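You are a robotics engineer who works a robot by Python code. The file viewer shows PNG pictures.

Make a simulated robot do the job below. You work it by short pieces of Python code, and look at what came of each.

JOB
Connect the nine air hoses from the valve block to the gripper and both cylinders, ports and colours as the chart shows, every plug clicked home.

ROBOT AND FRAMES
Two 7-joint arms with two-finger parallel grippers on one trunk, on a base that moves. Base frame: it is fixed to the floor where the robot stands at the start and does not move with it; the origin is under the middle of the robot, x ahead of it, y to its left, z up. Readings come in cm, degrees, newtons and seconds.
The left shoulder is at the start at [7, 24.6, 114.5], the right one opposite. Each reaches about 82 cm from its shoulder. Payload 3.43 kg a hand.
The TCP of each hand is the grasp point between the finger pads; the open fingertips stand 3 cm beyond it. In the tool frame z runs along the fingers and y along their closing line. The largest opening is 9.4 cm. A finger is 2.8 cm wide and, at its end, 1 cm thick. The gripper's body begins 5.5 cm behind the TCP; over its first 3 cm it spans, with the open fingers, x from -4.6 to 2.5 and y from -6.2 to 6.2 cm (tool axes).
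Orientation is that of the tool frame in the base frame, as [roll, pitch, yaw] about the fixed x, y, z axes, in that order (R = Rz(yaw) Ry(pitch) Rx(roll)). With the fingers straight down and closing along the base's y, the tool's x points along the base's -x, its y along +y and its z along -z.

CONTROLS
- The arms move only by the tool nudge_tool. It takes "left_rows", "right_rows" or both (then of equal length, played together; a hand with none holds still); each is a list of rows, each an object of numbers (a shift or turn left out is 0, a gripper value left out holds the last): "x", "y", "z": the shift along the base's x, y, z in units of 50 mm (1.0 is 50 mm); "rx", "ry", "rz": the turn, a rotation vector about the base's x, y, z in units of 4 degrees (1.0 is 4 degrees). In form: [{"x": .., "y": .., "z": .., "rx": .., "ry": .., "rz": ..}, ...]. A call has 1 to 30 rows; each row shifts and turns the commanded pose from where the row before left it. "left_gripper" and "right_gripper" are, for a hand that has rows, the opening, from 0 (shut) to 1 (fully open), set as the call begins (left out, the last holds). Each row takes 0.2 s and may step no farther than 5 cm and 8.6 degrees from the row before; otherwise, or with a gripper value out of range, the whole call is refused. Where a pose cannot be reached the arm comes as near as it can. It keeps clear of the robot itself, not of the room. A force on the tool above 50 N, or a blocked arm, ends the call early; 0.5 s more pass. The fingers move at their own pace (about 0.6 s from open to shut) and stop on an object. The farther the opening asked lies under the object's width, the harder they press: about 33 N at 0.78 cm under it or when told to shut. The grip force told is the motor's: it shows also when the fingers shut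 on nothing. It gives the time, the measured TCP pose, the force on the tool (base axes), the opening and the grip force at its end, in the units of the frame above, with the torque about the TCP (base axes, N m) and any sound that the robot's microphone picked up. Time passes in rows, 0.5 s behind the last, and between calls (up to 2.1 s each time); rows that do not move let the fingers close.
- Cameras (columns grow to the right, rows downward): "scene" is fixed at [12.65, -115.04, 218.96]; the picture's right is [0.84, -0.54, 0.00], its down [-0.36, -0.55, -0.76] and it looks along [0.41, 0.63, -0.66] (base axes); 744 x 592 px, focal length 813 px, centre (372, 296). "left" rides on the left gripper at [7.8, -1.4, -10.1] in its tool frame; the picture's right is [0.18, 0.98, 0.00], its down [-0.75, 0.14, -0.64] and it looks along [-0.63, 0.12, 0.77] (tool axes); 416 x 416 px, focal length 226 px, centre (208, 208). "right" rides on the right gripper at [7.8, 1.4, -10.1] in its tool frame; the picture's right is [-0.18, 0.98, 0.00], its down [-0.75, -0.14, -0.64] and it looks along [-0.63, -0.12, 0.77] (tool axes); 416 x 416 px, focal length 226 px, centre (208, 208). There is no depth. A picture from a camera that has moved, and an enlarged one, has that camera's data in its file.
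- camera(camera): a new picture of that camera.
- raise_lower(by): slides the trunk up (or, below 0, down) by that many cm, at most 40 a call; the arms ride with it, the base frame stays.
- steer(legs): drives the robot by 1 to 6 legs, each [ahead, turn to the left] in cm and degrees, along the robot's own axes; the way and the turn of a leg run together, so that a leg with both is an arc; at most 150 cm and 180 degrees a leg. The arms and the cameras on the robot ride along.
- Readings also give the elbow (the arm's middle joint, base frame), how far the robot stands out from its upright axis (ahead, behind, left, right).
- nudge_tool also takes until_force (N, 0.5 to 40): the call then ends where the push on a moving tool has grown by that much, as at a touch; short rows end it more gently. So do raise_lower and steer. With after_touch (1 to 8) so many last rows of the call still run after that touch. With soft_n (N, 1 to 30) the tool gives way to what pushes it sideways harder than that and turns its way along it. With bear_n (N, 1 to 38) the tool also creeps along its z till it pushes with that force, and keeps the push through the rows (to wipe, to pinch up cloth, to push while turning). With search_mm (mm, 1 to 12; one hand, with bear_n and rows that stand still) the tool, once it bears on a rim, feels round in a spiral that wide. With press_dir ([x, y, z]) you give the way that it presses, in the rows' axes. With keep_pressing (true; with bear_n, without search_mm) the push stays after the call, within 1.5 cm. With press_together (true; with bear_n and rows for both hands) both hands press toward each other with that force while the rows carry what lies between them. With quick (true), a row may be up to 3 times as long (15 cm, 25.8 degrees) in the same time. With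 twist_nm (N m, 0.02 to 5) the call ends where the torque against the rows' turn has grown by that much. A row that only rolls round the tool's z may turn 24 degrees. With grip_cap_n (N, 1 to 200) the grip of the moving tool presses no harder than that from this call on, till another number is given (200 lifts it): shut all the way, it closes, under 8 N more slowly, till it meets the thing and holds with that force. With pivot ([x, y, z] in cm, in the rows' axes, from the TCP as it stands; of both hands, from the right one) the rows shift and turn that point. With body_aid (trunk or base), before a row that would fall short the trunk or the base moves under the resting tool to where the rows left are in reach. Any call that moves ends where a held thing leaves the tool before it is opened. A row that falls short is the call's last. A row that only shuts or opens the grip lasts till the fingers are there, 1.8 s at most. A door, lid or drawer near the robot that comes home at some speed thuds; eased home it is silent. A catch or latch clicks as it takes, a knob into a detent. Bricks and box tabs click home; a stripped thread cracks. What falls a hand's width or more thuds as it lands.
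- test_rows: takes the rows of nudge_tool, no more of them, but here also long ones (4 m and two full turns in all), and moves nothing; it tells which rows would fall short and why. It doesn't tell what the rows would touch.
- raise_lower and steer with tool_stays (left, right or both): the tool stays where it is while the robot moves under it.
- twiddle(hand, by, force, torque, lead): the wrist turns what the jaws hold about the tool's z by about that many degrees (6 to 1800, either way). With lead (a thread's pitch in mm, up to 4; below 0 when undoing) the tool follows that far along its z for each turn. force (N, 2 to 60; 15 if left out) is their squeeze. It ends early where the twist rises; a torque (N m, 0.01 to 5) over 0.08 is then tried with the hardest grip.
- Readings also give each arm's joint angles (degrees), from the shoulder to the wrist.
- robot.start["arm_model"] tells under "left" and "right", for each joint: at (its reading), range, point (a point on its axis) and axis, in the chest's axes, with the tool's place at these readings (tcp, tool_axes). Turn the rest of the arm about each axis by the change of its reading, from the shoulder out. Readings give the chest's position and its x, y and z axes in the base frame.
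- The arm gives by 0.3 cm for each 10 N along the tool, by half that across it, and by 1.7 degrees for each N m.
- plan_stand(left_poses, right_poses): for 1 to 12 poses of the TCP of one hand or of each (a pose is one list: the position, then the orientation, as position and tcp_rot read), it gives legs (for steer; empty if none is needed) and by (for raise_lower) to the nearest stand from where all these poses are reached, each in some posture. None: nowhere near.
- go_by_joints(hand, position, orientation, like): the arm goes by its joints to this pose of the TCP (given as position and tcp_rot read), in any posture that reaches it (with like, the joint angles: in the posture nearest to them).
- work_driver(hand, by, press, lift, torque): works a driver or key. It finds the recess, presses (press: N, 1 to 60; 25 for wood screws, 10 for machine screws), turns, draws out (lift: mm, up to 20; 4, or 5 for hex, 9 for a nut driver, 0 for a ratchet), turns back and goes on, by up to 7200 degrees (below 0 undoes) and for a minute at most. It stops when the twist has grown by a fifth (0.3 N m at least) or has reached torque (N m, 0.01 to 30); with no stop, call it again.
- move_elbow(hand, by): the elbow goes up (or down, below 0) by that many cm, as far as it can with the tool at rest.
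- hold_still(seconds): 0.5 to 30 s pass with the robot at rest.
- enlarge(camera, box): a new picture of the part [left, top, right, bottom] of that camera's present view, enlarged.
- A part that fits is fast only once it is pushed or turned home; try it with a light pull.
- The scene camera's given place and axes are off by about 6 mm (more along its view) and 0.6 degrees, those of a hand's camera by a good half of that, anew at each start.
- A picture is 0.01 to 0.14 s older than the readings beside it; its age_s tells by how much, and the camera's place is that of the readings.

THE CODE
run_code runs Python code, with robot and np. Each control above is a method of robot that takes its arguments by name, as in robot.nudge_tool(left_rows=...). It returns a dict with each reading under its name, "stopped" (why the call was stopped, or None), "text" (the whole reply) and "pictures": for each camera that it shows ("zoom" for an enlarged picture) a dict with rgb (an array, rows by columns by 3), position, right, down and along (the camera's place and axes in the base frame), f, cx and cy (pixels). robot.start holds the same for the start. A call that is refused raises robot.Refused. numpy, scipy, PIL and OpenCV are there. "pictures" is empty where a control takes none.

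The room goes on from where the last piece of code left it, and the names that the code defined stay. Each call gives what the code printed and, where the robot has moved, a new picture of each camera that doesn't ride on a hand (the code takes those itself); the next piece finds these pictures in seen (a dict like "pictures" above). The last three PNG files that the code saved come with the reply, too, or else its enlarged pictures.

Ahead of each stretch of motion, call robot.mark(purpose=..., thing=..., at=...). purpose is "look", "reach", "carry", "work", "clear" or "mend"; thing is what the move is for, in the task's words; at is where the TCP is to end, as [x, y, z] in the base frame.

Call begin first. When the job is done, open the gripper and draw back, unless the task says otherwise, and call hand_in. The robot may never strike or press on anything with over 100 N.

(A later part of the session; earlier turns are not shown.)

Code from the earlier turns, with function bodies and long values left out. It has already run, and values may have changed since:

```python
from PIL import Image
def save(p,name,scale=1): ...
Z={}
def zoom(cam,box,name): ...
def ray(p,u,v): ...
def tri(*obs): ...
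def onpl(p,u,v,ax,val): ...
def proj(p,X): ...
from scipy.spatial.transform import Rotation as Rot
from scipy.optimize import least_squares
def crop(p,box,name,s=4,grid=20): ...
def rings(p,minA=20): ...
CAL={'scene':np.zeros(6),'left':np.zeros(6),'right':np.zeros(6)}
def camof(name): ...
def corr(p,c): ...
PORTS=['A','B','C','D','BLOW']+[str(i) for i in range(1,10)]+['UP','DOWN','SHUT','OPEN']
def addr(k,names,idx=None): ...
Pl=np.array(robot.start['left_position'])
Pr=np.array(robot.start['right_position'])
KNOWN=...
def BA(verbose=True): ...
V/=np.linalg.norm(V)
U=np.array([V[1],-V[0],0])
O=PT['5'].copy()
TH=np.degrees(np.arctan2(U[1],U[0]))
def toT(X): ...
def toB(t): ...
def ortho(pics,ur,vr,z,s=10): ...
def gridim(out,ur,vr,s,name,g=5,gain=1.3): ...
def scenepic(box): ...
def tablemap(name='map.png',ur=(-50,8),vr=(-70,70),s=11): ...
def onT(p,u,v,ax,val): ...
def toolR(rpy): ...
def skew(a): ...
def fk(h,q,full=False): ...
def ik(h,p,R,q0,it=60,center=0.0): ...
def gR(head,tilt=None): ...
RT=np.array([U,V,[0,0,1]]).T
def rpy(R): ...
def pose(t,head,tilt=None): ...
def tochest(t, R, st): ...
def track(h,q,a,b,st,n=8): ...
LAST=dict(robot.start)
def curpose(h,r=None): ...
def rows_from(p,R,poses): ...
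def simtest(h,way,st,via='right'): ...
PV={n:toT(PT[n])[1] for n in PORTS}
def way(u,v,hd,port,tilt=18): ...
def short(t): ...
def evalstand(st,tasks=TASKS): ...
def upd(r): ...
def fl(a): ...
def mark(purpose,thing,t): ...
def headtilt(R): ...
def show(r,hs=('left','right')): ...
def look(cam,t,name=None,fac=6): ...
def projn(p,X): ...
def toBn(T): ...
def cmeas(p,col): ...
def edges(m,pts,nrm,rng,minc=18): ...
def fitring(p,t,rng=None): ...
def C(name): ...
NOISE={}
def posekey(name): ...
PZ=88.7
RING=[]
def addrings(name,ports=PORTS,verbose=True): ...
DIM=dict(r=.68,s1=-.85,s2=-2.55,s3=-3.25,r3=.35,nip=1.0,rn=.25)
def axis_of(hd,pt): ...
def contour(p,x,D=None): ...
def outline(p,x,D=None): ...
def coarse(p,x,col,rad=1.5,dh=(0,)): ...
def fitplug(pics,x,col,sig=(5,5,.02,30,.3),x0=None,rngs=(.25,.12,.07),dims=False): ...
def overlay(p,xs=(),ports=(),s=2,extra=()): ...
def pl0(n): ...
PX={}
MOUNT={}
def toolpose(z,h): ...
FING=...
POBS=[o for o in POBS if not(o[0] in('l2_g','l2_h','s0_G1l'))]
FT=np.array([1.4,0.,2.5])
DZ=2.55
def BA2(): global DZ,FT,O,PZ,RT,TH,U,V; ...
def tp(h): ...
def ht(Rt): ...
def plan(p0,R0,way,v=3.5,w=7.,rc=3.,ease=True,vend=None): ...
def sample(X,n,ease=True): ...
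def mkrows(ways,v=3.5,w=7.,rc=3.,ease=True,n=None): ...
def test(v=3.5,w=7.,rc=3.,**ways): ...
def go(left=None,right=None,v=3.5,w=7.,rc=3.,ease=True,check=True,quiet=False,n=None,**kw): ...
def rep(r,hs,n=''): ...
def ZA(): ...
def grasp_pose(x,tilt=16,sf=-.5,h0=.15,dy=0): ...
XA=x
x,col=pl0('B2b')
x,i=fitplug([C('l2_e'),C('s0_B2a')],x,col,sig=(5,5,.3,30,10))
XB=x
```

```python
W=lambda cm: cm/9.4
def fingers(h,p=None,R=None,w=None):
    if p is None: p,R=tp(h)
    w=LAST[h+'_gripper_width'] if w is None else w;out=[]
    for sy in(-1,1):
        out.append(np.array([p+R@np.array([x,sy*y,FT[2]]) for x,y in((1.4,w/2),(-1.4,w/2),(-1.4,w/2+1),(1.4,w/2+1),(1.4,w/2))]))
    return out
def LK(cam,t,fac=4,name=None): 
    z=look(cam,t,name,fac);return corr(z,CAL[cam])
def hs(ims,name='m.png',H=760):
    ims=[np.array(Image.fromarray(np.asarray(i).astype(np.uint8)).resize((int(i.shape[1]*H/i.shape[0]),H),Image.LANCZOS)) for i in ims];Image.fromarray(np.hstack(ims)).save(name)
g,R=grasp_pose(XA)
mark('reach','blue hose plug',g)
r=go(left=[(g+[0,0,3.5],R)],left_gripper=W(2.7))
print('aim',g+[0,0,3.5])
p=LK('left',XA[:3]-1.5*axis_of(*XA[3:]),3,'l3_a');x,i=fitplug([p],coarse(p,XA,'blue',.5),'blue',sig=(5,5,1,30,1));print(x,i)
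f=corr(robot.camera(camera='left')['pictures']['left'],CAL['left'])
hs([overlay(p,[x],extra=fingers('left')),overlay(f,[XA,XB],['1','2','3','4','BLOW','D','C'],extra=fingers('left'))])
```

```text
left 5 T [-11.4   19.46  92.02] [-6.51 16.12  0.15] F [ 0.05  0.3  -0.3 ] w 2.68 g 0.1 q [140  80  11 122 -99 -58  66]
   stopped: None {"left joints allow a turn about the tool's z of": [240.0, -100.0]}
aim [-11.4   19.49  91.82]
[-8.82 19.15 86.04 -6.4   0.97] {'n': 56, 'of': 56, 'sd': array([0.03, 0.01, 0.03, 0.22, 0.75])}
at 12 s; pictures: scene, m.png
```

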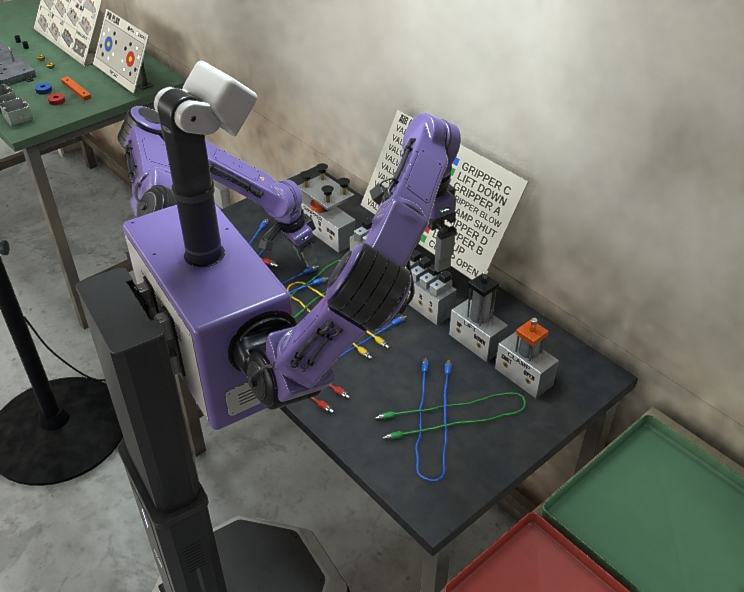

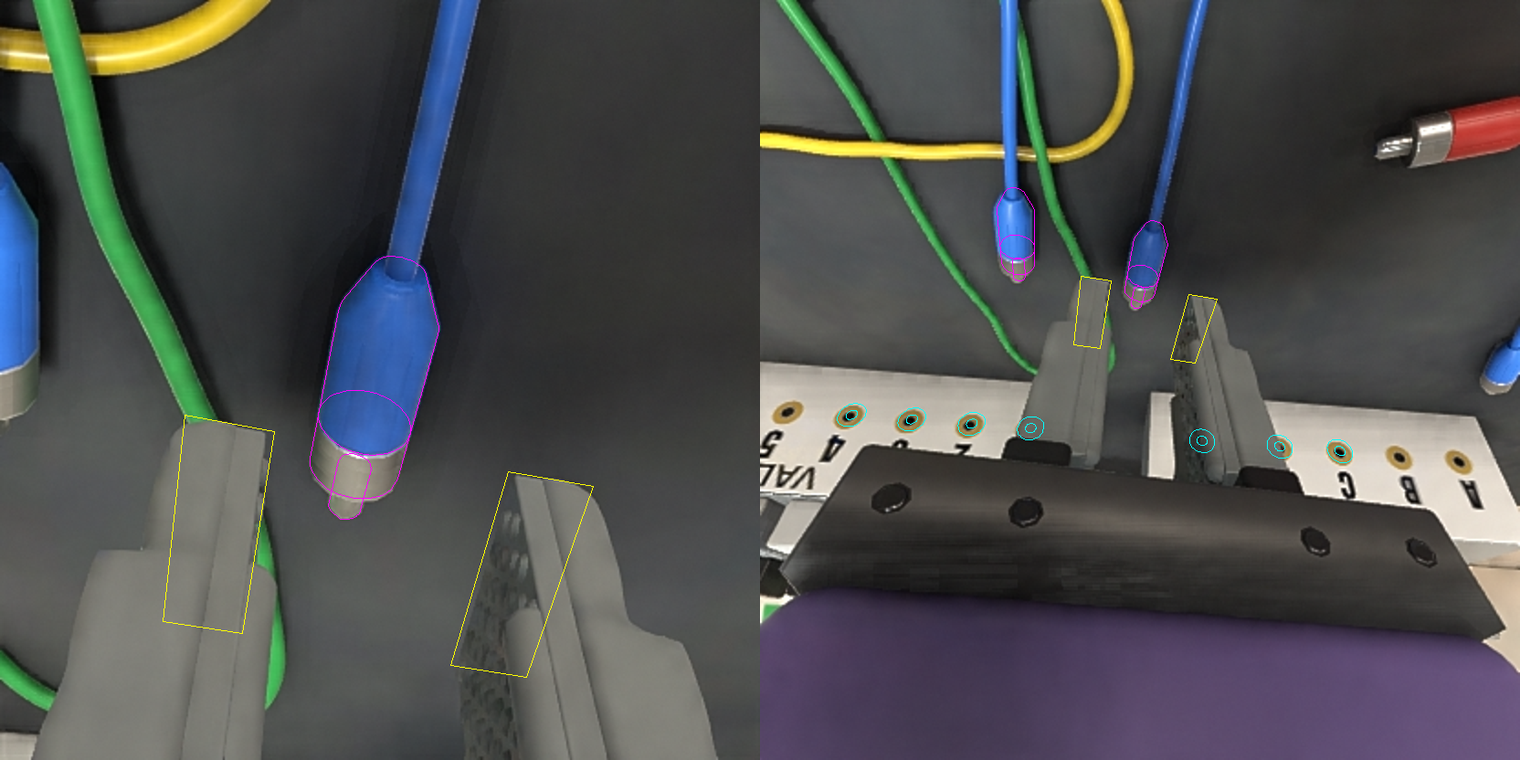

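```python
def locate(h,ports=PORTS,fac=4,keep=None,verbose=True):
    """camera-pose correction from the port rings in view; gives the 6-vector"""
    f=corr(robot.camera(camera=h)['pictures'][h],CAL[h]);obs=[];done=set()
    p0,R0=tp(h)
    for n in ports:
        uv=proj(f,toB([0,PV[n],PZ]));d=(toB([0,PV[n],PZ])-f['position'])@f['along']
        if d<3 or n in done or not(8<uv[0]<408 and 8<uv[1]<290): continue
        z=look(h,[0,PV[n],PZ],None,fac);p=corr(z,CAL[h])
        for m in PORTS:
            if m in done: continue
            r=fitring(p,[0,PV[m],PZ],rng=.5*p['f']/d)
            if r and r[1]>=34 and abs(r[0][2]-.75)<.03 and np.hypot(r[0][0]-PV[m],r[0][1]-PZ)<.6:
                obs.append((z,proj(p,toB([0,*r[0][:2]])),m,r[0][2]*np.linalg.norm(toB([0,*r[0][:2]])-p['position'])**-1));done.add(m)
                if keep: Z[keep+m]=z;RING.append((keep+m,*obs[-1][1],m,.5))
    def res(x):
        r=[x/[.12,.12,.12,.2,.2,.2]]
        for z,uv,m,ar in obs:
            q=corr(corr(z,CAL[h]),x);X=toB([0,PV[m],PZ]);r.append((proj(q,X)-uv)/.6)
        return np.concatenate(r)
    s=least_squares(res,np.zeros(6),loss='soft_l1');NZ[h]=s.x
    if verbose: print('locate',h,[o[2] for o in obs],s.x,'cost',round(s.cost,1))
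    return s.x
NZ={}
def tpc(h,nz=None):
    """tool pose corrected by the ring fix"""
    nz=NZ[h] if nz is None else nz;q=corr(corr(robot.camera(camera=h)['pictures'][h],CAL[h]),nz)
    c=CAL[h];Rq=np.array([q['right'],q['down'],q['along']]).T;R0=Rq@Rot.from_rotvec(np.radians(c[3:])).as_matrix().T
    p,R=toolpose(dict(position=q['position']-R0@c[:3],right=R0[:,0],down=R0[:,1],along=R0[:,2]),h);return toT(p),RT.T@R
locate('left',keep='l3_r');print(tpc('left')[0],tp('left')[0],toT(LAST['left_position']))
pc=corr(p,NZ['left']);x,i=fitplug([pc],XA,'blue',sig=(5,5,1,30,1));print(x,i)
g,R=grasp_pose(x);p0,R0=tpc('left');d=g-p0;print(d)
def vec_rows(ds,rot=None):
    out=[]
    for i,d in enumerate(ds):
        b=RT@np.array(d,float)/5;row=dict(x=float(b[0]),y=float(b[1]),z=float(b[2]))
        if rot is not None and i<len(rot): w=RT@np.array(rot[i])/4;row.update(rx=float(w[0]),ry=float(w[1]),rz=float(w[2]))
        out.append(row)
    return out
d1=d+[0,0,.55]
r=upd(robot.nudge_tool(left_rows=vec_rows([d1/7]*7+[[0,0,-.1]]*9),until_force=2.5));rep(r,['left']);print(r['text'])
locate('left',keep='l4_r');print(tpc('left')[0],tp('left')[0],toT(LAST['left_position']))
p=corr(LK('left',XA[:3]-1.5*axis_of(*XA[3:]),3,'l4_a'),NZ['left']);x,i=fitplug([p],coarse(p,XA,'blue',.5),'blue',sig=(5,5,1,30,1));print(x,i)
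s_=LK('scene',XA[:3],6)
hs([overlay(p,[x],extra=fingers('left',*tpc('left'))),overlay(s_,[x],extra=fingers('left',*tpc('left')))])
```

```text
locate left ['A', 'B', 'C', '2', '3', '4', '5'] [ 0.06 -0.08  0.09  0.1   0.06 -0.02] cost 0.9
[-11.39  19.53  91.88] [-11.4   19.46  92.02] [-11.58  19.36  91.96]
[-8.81 19.22 85.89 -6.36  0.93] {'n': 56, 'of': 56, 'sd': array([0.03, 0.01, 0.03, 0.22, 0.75])}
[ 0.05 -0.03 -3.56]
left  T [-11.34  19.44  88.27] [-6.45 16.03  0.16] F [-0.54 -0.22  0.1 ] w 2.68 g 0.1 q [ 127   72   15  118 -105  -47   70]
   stopped: stopped in row 16 (left hand): the force on the tool changed by as much as was asked; the commanded pose now lies on the row's line, as far along as the tool got {"left joints allow a turn about the tool's z of": [310.0, -100.0], 'stopped in row 16 (left hand)': "the force on the tool changed by as much as was asked; the commanded pose now lies on the row's line, as far along as the tool got"}
clock: 16.0
left_position: [84.31, 26.93, 88.1]
left_tcp_rot: [179.9, 16.1, -177.6]
left_ft_force: [-0.5, -0.3, 0.1]
left_moment: [-0.05, -0.01, 0.01]
left_gripper_width: 2.68
left_grasp_force: 0.1
left_joint angles: [127.2, 72.4, 14.9, 118.4, -105.4, -47.3, 70.0]
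left_elbow: [58.23, 42.04, 128.33]
right_position: [80.64, -26.51, 132.6]
right_tcp_rot: [180.0, 0.1, 179.8]
right_ft_force: [0.1, -0.5, -0.2]
right_moment: [-0.01, 0.0, 0.01]
right_gripper_width: 9.39
right_grasp_force: 0.0
right_joint angles: [169.7, 32.0, 42.1, 105.3, 4.3, -108.6, 78.2]
right_elbow: [55.05, -48.54, 149.59]
left joints allow a turn about the tool's z of: [310.0, -100.0]
trunk travel left (down, up): [-82.7, 1.3]
robot x, y, heading: [41.66, -10.0, -0.3]
stands out: [45.2, 27.2, 59.6, 46.1]
chest position: [41.59, -9.91, 124.65]
chest axes: [[1.0, -0.0065, 0.0], [0.0065, 1.0, -0.0001], [0.0, 0.0001, 1.0]]
stopped in row 16 (left hand): the force on the tool changed by as much as was asked; the commanded pose now lies on the row's line, as far along as the tool got
locate left ['A', '4'] [ 0.05  0.01  0.11  0.02  0.05 -0.1 ] cost 0.6
[-11.25  19.5   88.2 ] [-11.34  19.44  88.27] [-11.37  19.48  88.1 ]
[-8.75 19.18 85.86 -6.22  1.16] {'n': 56, 'of': 56, 'sd': array([0.04, 0.01, 0.02, 0.23, 0.64])}
at 16 s; pictures: scene, m.png
```

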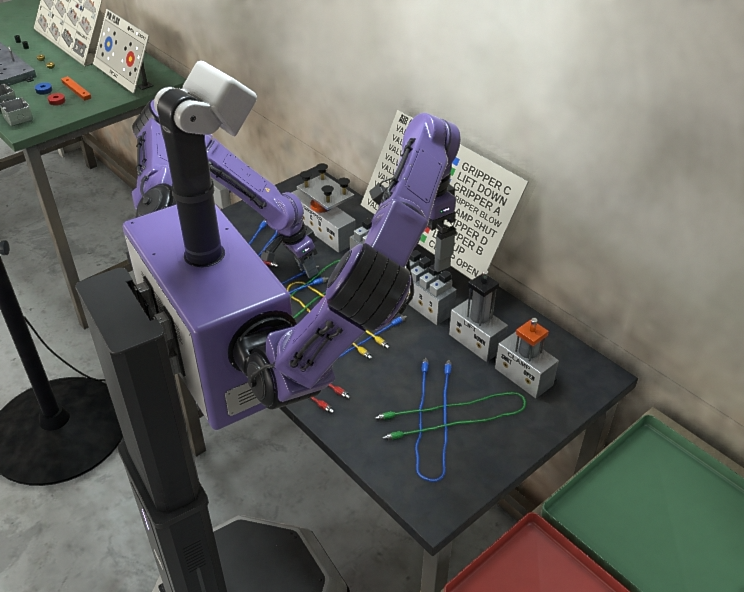

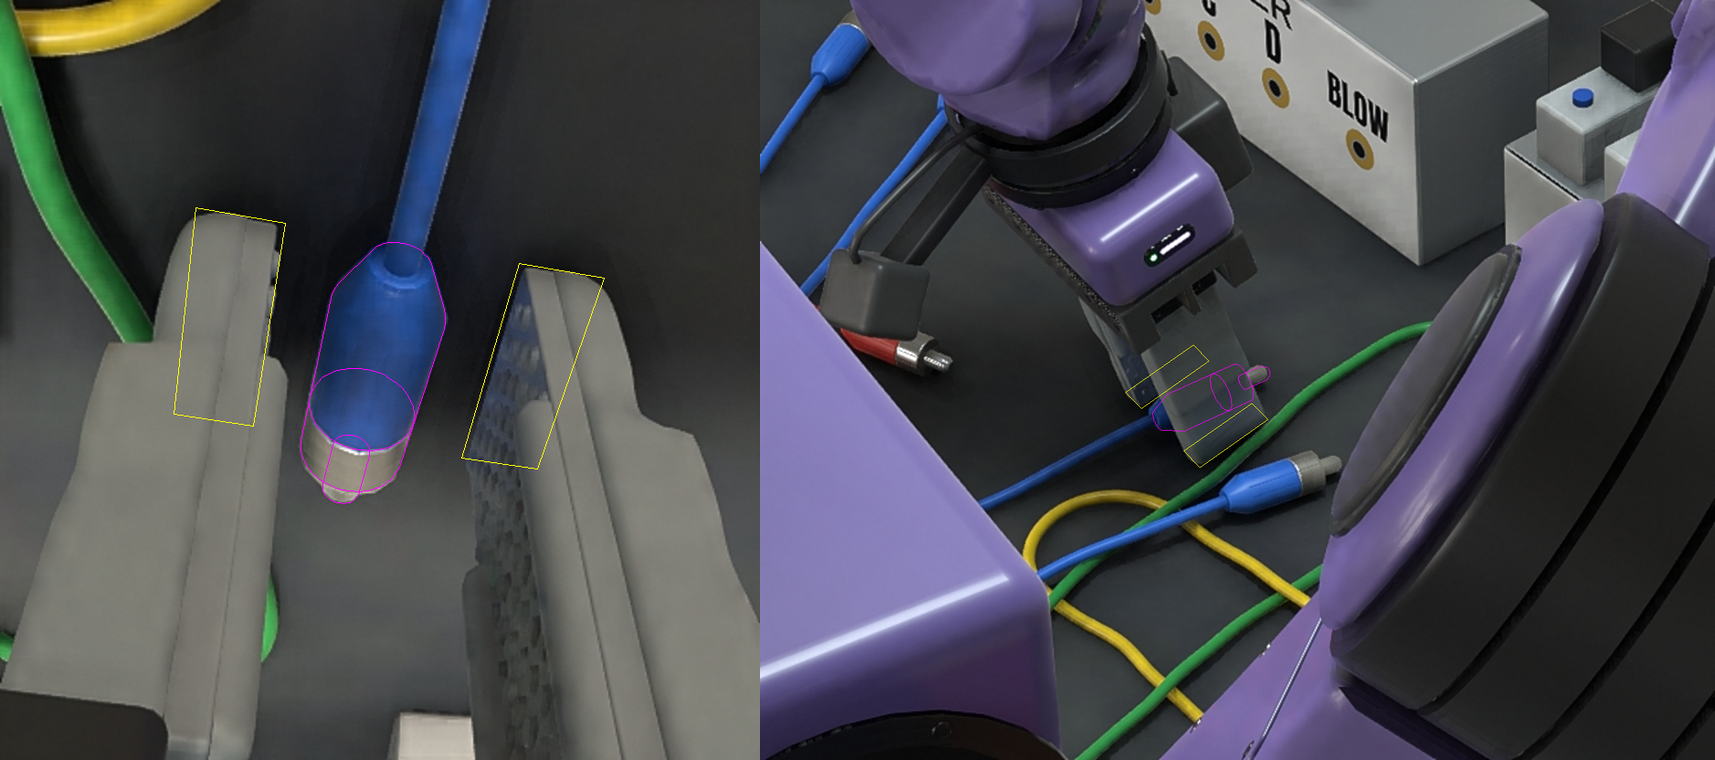

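```python
def contour3(p,x):
    D=DIM;c=np.array(x[:3]);a=axis_of(x[3],x[4]);cam=toT(p['position']);w=cam-c;h=w@a;e1=w-a*h;d=np.linalg.norm(e1);e1/=d;e2=np.cross(a,e1);P=[]
    ring=lambda s,r,ph: c+a*s+r*(np.cos(ph)*e1+np.sin(ph)*e2)
    ph=np.arccos(D['r']/d);k=(D['r']-D['r3'])/(D['s2']-D['s3']);sa=D['s3']-D['r3']/k;pc=np.arccos(np.clip(k*(h-sa)/d,-.99,.99))
    for sg in(-1,1): P+=[ring(s,D['r'],sg*ph) for s in np.linspace(D['s2']+.1,D['s1']-.1,14)]
    for sg in(-1,1): P+=[ring(s,k*(s-sa),sg*pc) for s in np.linspace(D['s3']+.12,D['s2']-.12,6)]
    P+=[ring(D['s1'],D['r'],f) for f in np.linspace(-1.15,1.15,16)]
    return np.array(P)
def hidden(p,x):
    if 'occ' not in p: return np.zeros(56,bool)
    tpos,R,w=p['occ'];P=(contour3(p,x)-tpos)@R;c=(toT(p['position'])-tpos)@R;t=np.linspace(0,.6,200)[None,:,None];X=P[:,None,:]+(c-P[:,None,:])*t
    ay=np.abs(X[...,1]);inner=np.where((X[...,2]<1.45)&(np.abs(X[...,0])>.95),w/2-.25,w/2-.07)
    return ((np.abs(X[...,0])<1.47)&(X[...,2]<2.7)&(ay>inner)&(ay<w/2+np.where(X[...,2]<1,1.7,1.15))).any(1)
def fitplug(pics,x,col,sig=(5,5,.02,30,.3),x0=None,rngs=(.25,.12,.07)):
    x=np.array(x,float);x0=x.copy() if x0 is None else np.array(x0,float)
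    for rg in rngs:
        obs=[]
        for p in pics:
            P,N=contour(p,x);sc=p['f']/np.linalg.norm(toB(x[:3])-p['position']);E,ok=edges(cmeas(p,col),P,N,max(2.5,rg*sc),10);obs.append((p,E,N,ok&~hidden(p,x),max(.5,.015*sc)))
        f=lambda y: np.concatenate([((contour(p,y)[0]-E)*N).sum(1)[ok]/w for p,E,N,ok,w in obs])
        def g(y):
            r=f(y);return np.concatenate([np.sign(r)*np.sqrt(np.log1p((r/1.5)**2))*1.5,(y-x0)/np.array(sig)])
        s=least_squares(g,x);x=s.x
    r=f(x);return x,dict(n=int((np.abs(r)<2).sum()),of=len(r),sd=np.sqrt(np.diag(np.linalg.inv(s.jac.T@s.jac))))
def totool(x,p,R): return R.T@(np.array(x[:3])-p),R.T@axis_of(x[3],x[4])
def fromtool(ih,p,R):
    a=R@ih[1];return np.array([*(p+R@ih[0]),np.degrees(np.arctan2(a[1],a[0])),np.degrees(np.arcsin(a[2]))])
def ihs(ih):
    return 'c=%s lat=%.1f tilt=%.1f'%(ih[0],np.degrees(np.arcsin(ih[1][1])),np.degrees(np.arctan2(ih[1][2],-ih[1][0])))
IH={};COL={}
def handpic(h,fac=4):
    p0,R0=tp(h);x=fromtool(IH[h],p0,R0);p=LK(h,x[:3]-1.2*axis_of(*x[3:]),fac);p['occ']=(p0,R0,LAST[h+'_gripper_width']);return p,x,p0,R0
def inhand(h,sig=(.3,.3,.05,3,1.5),update=True,ports=()):
    p,x,p0,R0=handpic(h);y,i=fitplug([p],x,COL[h],sig=sig,rngs=(.15,.08,.05));ih=totool(y,p0,R0);print('in hand',ihs(ih),'moved',y-x,i)
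    if update: IH[h]=ih
    return overlay(p,[y],ports)
IH['left']=totool(x,*tpc('left'));COL['left']='blue';print(ihs(IH['left']))
mark('reach','blue hose plug',tp('left')[0])
r=upd(robot.nudge_tool(left_rows=vec_rows([[0,0,.05],[0,0,0],[0,0,0]]),left_gripper=0));rep(r,['left'])
hs([inhand('left'),overlay(LK('scene',XA[:3],6),[x])])
```

```text
c=[-1.77 -0.04  2.95] lat=0.1 tilt=14.8
left  T [-11.36  19.48  88.27] [-6.37 16.11  0.01] F [-0.36  0.26  0.  ] w 1.23 g 33.0 q [ 128   72   15  118 -105  -48   70]
   stopped: None {'left_mean force': [0.14, -0.09, -0.24], 'right_mean force': [-0.09, 0.23, 0.17], "left joints allow a turn about the tool's z of": [310.0, -100.0]}
in hand c=[-1.8   0.01  2.94] lat=-0.1 tilt=14.7 moved [ 0.03  0.05  0.01 -0.22  0.13] {'n': 13, 'of': 13, 'sd': array([0.07, 0.04, 0.04, 0.84, 1.25])}
at 17 s; pictures: scene, m.png
```

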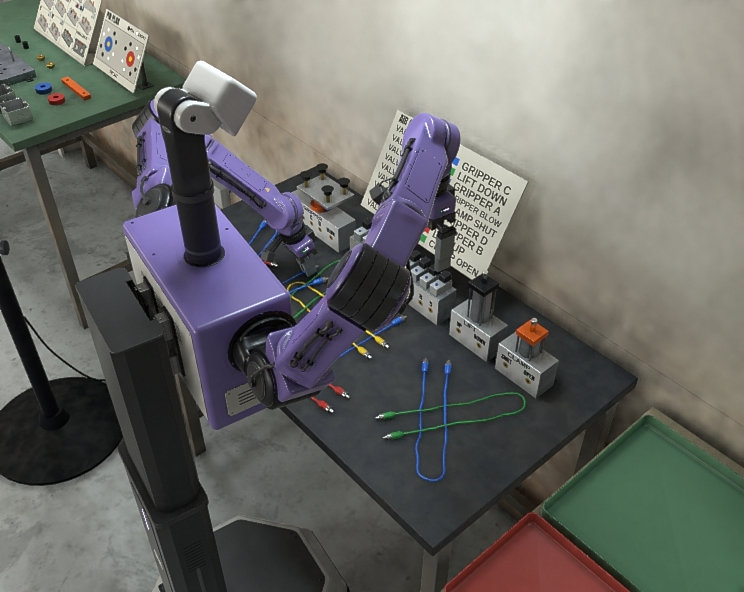

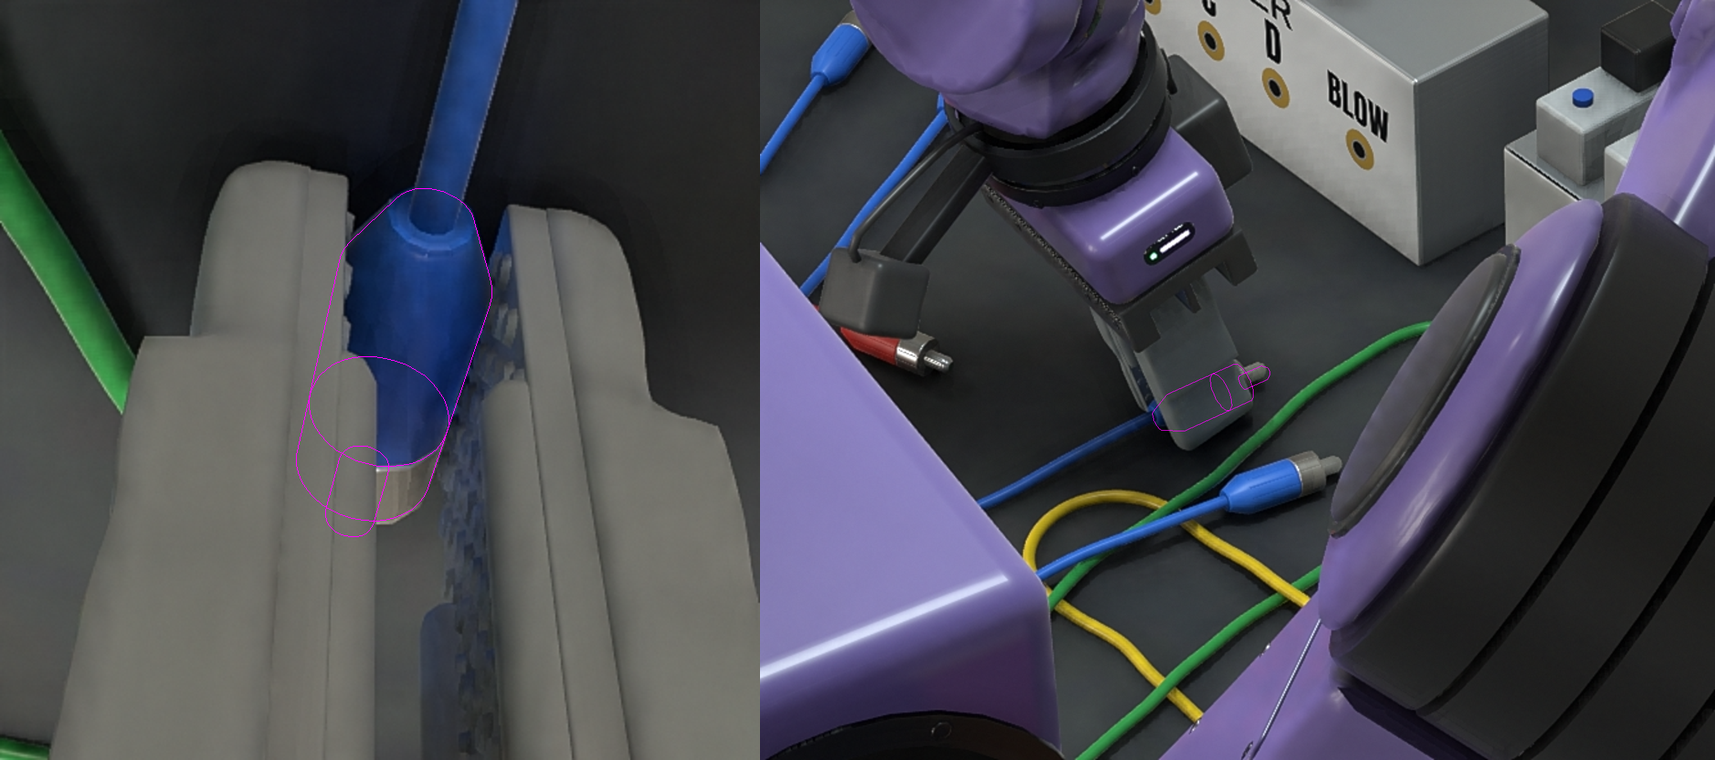

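```python
def set_tilt(h,tilt):
    c,a=IH[h];m=c-1.6*a;f=np.radians(tilt);a2=np.array([-np.cos(f),0,np.sin(f)]);IH[h]=(m+1.6*a2,a2)
set_tilt('left',16.05);print(ihs(IH['left']))
def port_pose(h,port,gap,dz=0,dv=0):
    c,a=IH[h];R=gR(0,np.degrees(np.arctan2(a[2],-a[0])));return np.array([-gap,PV[port]+dv,PZ+dz])-R@c,R
p1,R1=port_pose('left','C',2.5);p0,R0=tp('left')
mark('carry','blue hose plug to gripper port C',p1)
r=go(left=[(p0+[0,0,2.5],R0),(np.array([-7,21,91.6]),R1),(p1+[-1.3,-2,.3],R1),(p1,R1)],v=2.5,rc=2)
locate('left',keep='l5_r');pt,Rt=tpc('left');x=fromtool(IH['left'],pt,Rt);print('plug',x,'port',PV['C'],PZ)
a=inhand('left',update=False)
f=corr(corr(robot.camera(camera='left')['pictures']['left'],CAL['left']),NZ['left'])
hs([a,overlay(f,[x],PORTS[:5])]);hs([overlay(LK('scene',x[:3],6),[x],PORTS[:5])],'s.png',1000)
```

```text
c=[-1.79  0.01  2.98] lat=0.0 tilt=16.1
left 9 T [-4.98 31.81 91.02] [ 0.2  15.99 -0.08] F [-0.19 -0.58  0.  ] w 1.23 g 33.2 q [139  79  10  99 -82 -51  41]
   stopped: None {"left joints allow a turn about the tool's z of": [210.0, -250.0]}
locate left ['A', 'D', 'BLOW'] [ 0.01  0.02  0.07 -0.02 -0.02  0.08] cost 0.3
plug [-2.38 31.84 88.63  0.14 -0.05] port 31.815868988203132 88.62128367442772
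in hand c=[-1.78  0.02  2.95] lat=0.3 tilt=15.1 moved [-0.02  0.01  0.03  0.28  0.94] {'n': 13, 'of': 13, 'sd': array([0.07, 0.04, 0.04, 0.85, 1.25])}
at 20 s; pictures: scene, m.png, s.png
```

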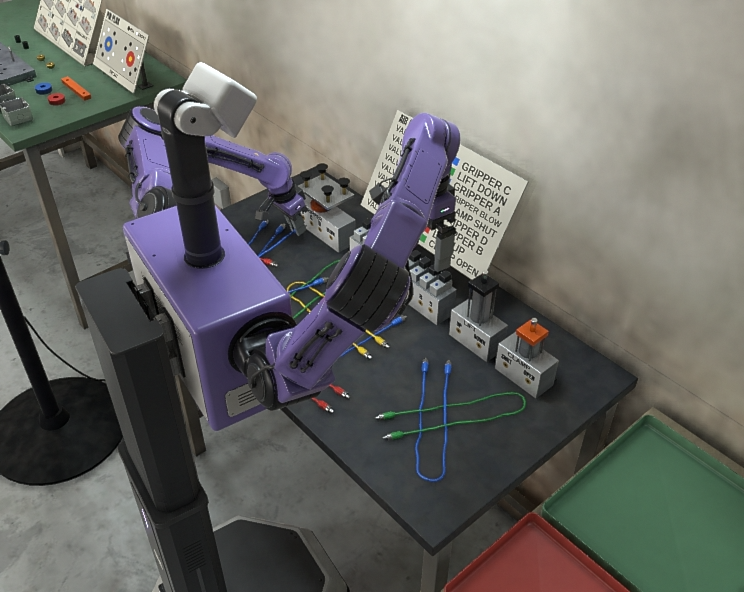

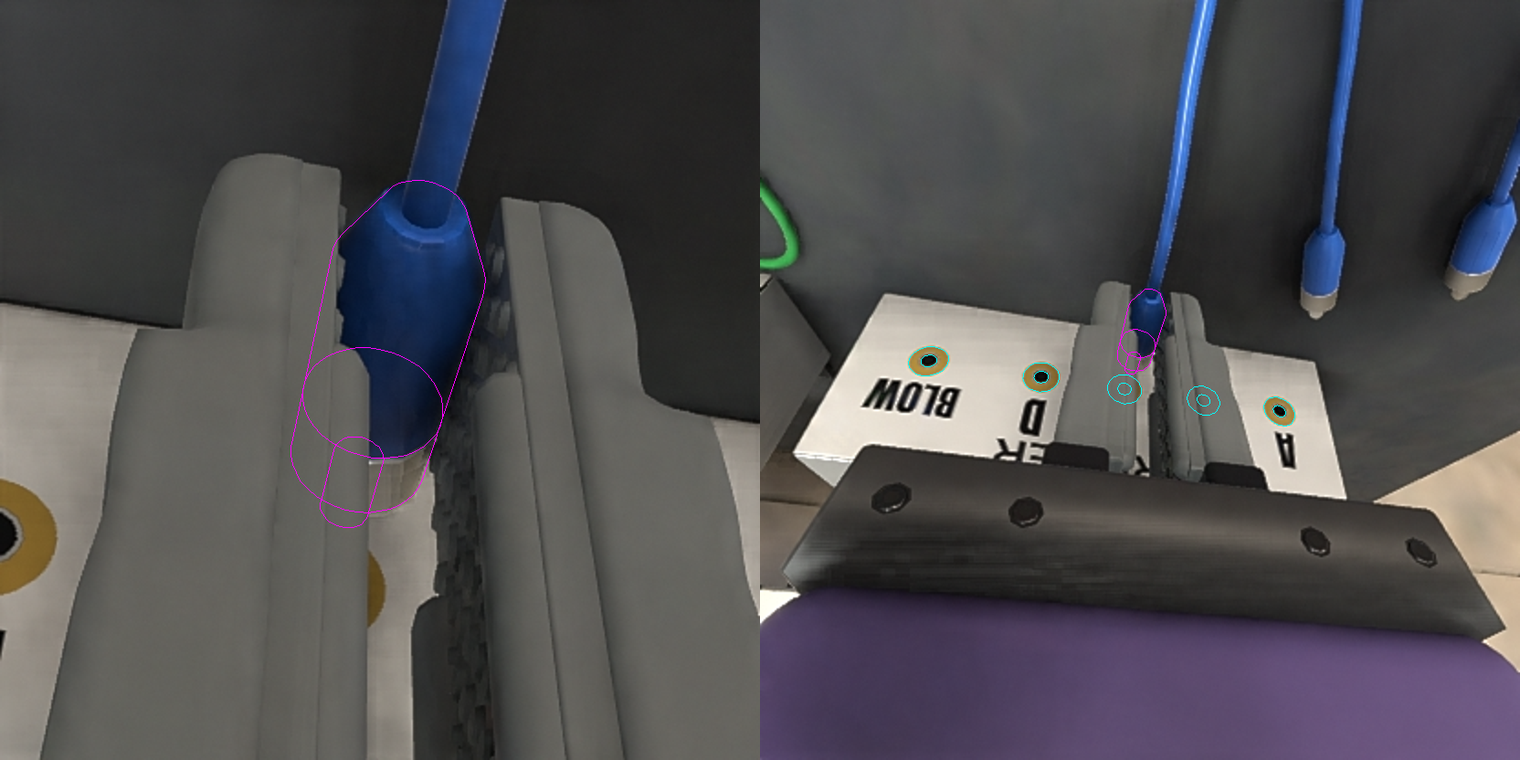

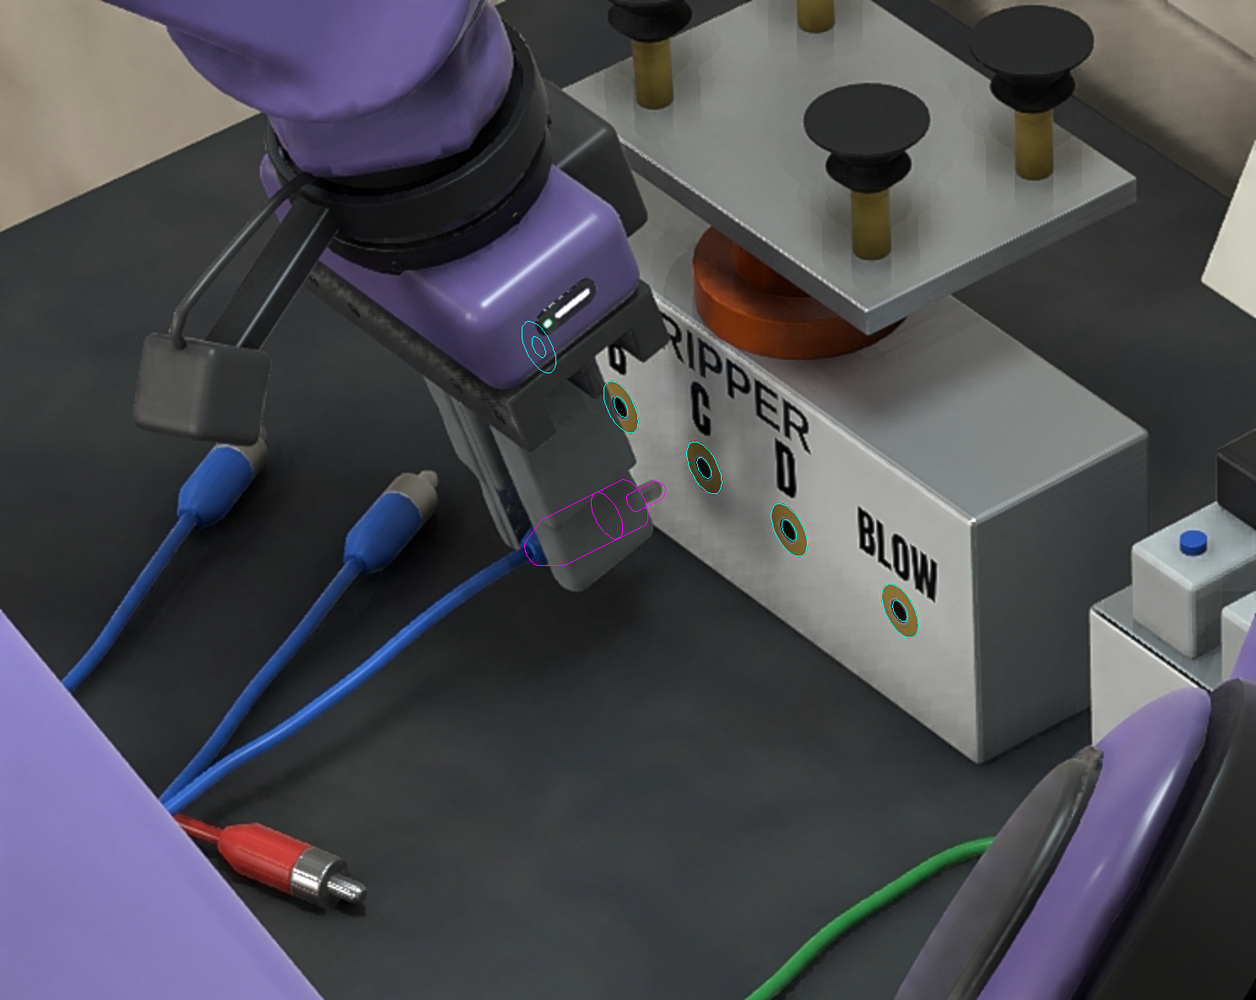

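```python
def plugnow(h,loc=True):
    if loc: locate(h,verbose=False)
    return fromtool(IH[h],*tpc(h))
mark('work','blue hose plug into gripper port C',port_pose('left','C',0)[0])
e=np.array([0,PV['C']-x[1],PZ-x[2]])
r=upd(robot.nudge_tool(left_rows=vec_rows([e/3+[.38,0,0]]*3+[[.14,0,0]]*12),until_force=14));rep(r,['left'])
x=plugnow('left');print('plug',x)
hs([inhand('left',update=False),overlay(LK('scene',x[:3],6),[x],PORTS[:5])])
```

```text
left  T [-2.65 31.72 90.88] [ 0.05 15.58  0.01] F [-8.92 -0.74  0.8 ] w 1.23 g 32.9 q [129  71  16  93 -73 -46  36]
   stopped: None {"left joints allow a turn about the tool's z of": [210.0, -240.0], 'heard': 'snap'}
plug [-0.02 31.83 88.53  0.09 -0.42]
in hand c=[-1.77  0.02  2.94] lat=0.2 tilt=15.0 moved [-0.02  0.01  0.03  0.25  1.02] {'n': 13, 'of': 13, 'sd': array([0.07, 0.04, 0.04, 0.84, 1.25])}
at 23 s; pictures: scene, m.png
```

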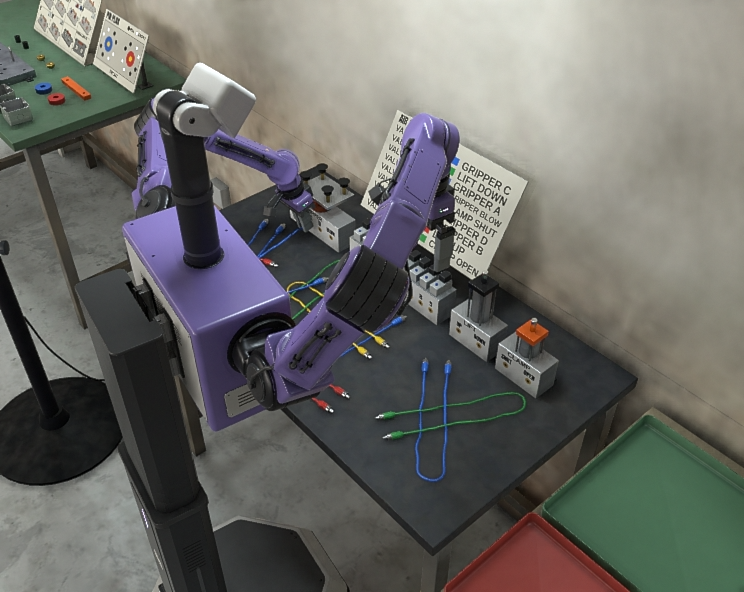

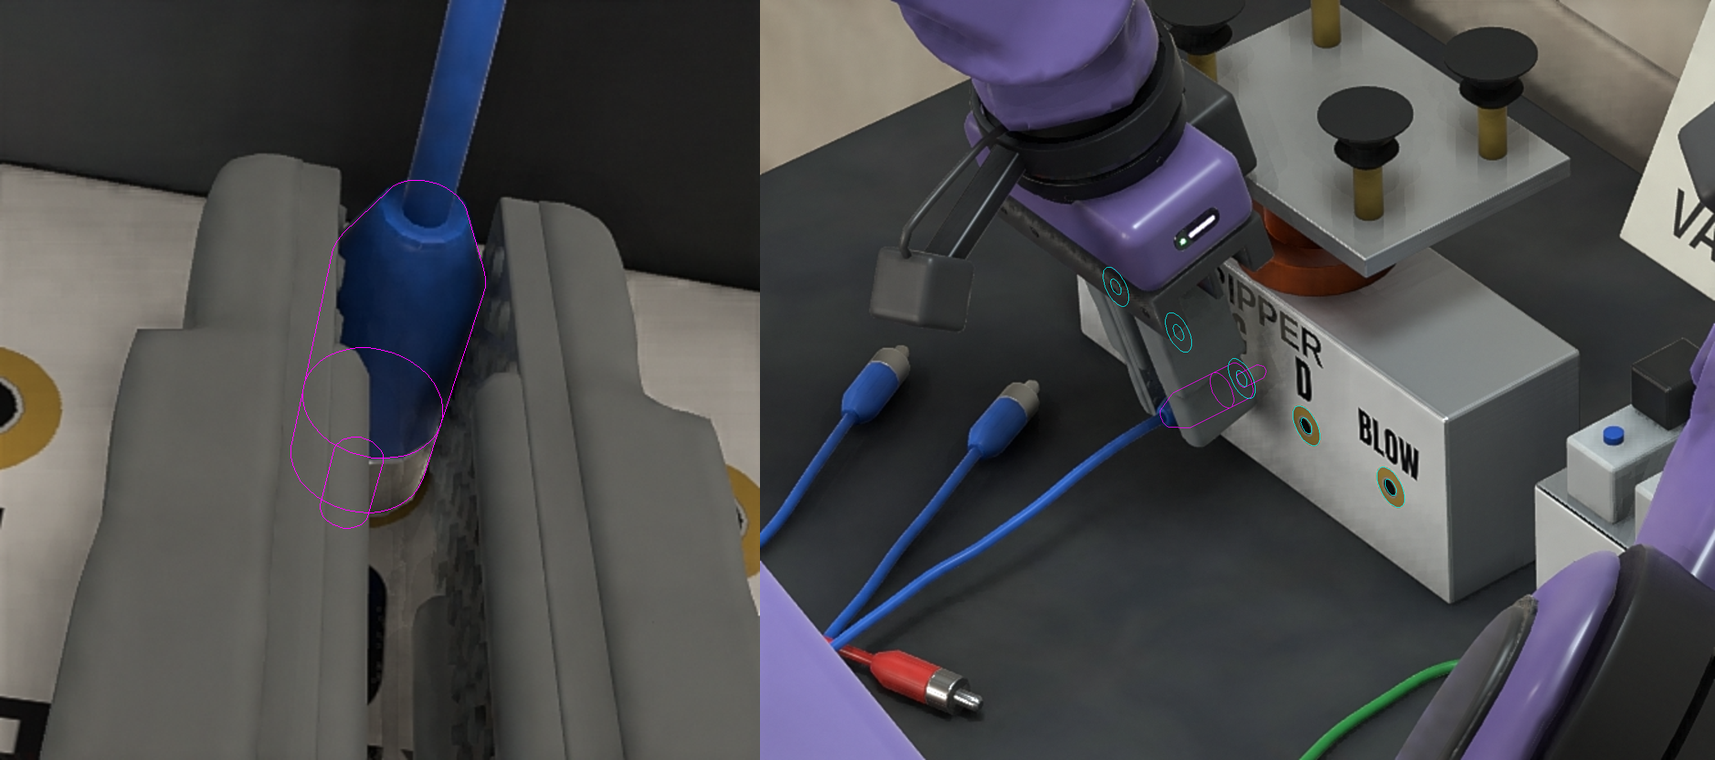

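```python
def force(h,r=None):
    r=r or {};return RT.T@np.array(r.get(h+'_mean force',LAST[h+'_ft_force']))
def pull(h,N=3.5):
    F=force(h);d=(F[0]-N)/21.
    r=upd(robot.nudge_tool(**{h+'_rows':vec_rows([[d/2,0,0]]*2+[[0,0,0]]*2)}));x=plugnow(h);print('pull: F',force(h),force(h,r),'plug',x,'heard',r.get('heard'),r['stopped']);return force(h),x
pull('left')
```

```text
pull: F [0.94 1.47 0.6 ] [ 0.31  1.04 -0.34] plug [-0.01 31.83 88.53  0.06  0.16] heard None None
at 24 s; pictures: scene, 301_zoom.png, 303_zoom.png, 305_zoom.png
```

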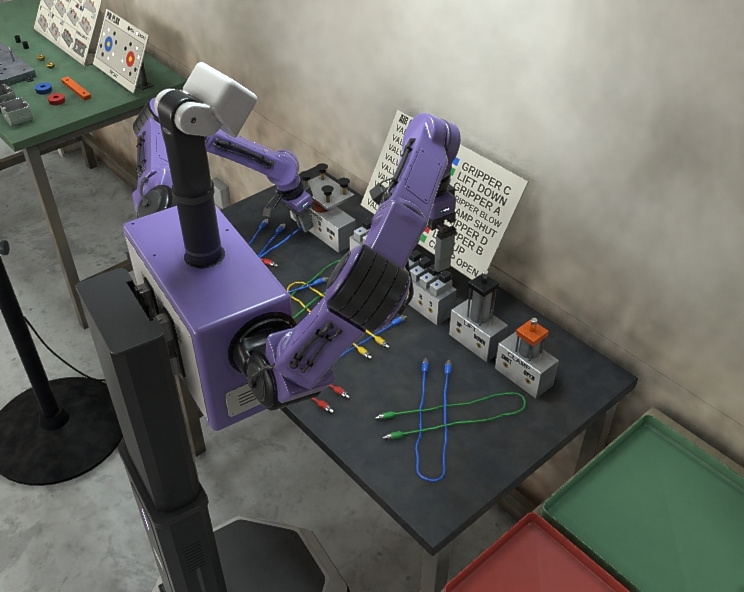

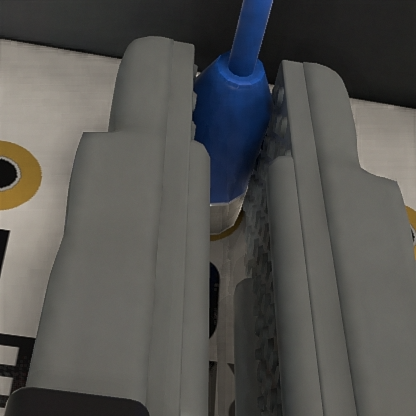

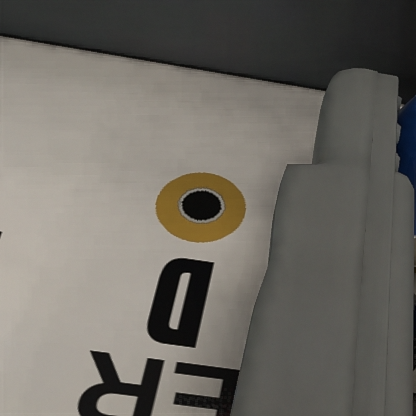

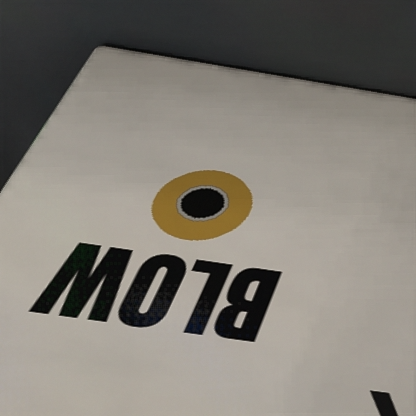

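```python
r=upd(robot.nudge_tool(left_rows=vec_rows([[-.12,0,0]]*2+[[0,0,0]]*2)));x=plugnow('left');print('pull: F',force('left'),force('left',r),'plug',x,'heard',r.get('heard'),r['stopped'])
def handmap(h,ur,vr,name='map.png',z=None,s=22,add=()):
    f=robot.camera(camera=h)['pictures'][h];pics=[]
    for b in ([0,0,208,208],[208,0,416,208],[104,0,312,208],[0,100,208,308],[208,100,416,308],[104,100,312,308]): pics.append(corr(robot.enlarge(camera=h,box=b)['pictures']['zoom'],CAL[h]))
    return np.array(gridim(ortho(pics,ur,vr,z or ZA()-.3,s),ur,vr,s,name))
def scenemap(ur=(-45,5),vr=(-55,55),s=13,name='map.png'):
    pics=[corr(robot.camera(camera='scene')['pictures']['scene'],CAL['scene'])]+[scenepic(b) for b in ([170,170,410,360],[200,260,440,450],[340,300,580,490])]
    return np.array(gridim(ortho(pics,ur,vr,ZA()-.3,s),ur,vr,s,name))
handmap('right',(-35,5),(-20,50),'m.png',s=20);scenemap()
```

```text
pull: F [ 6.11  0.26 -1.9 ] [ 6.85  0.02 -1.8 ] plug [-0.01 31.83 88.53  0.09  0.26] heard None None
at 25 s; pictures: scene, m.png, map.png
```

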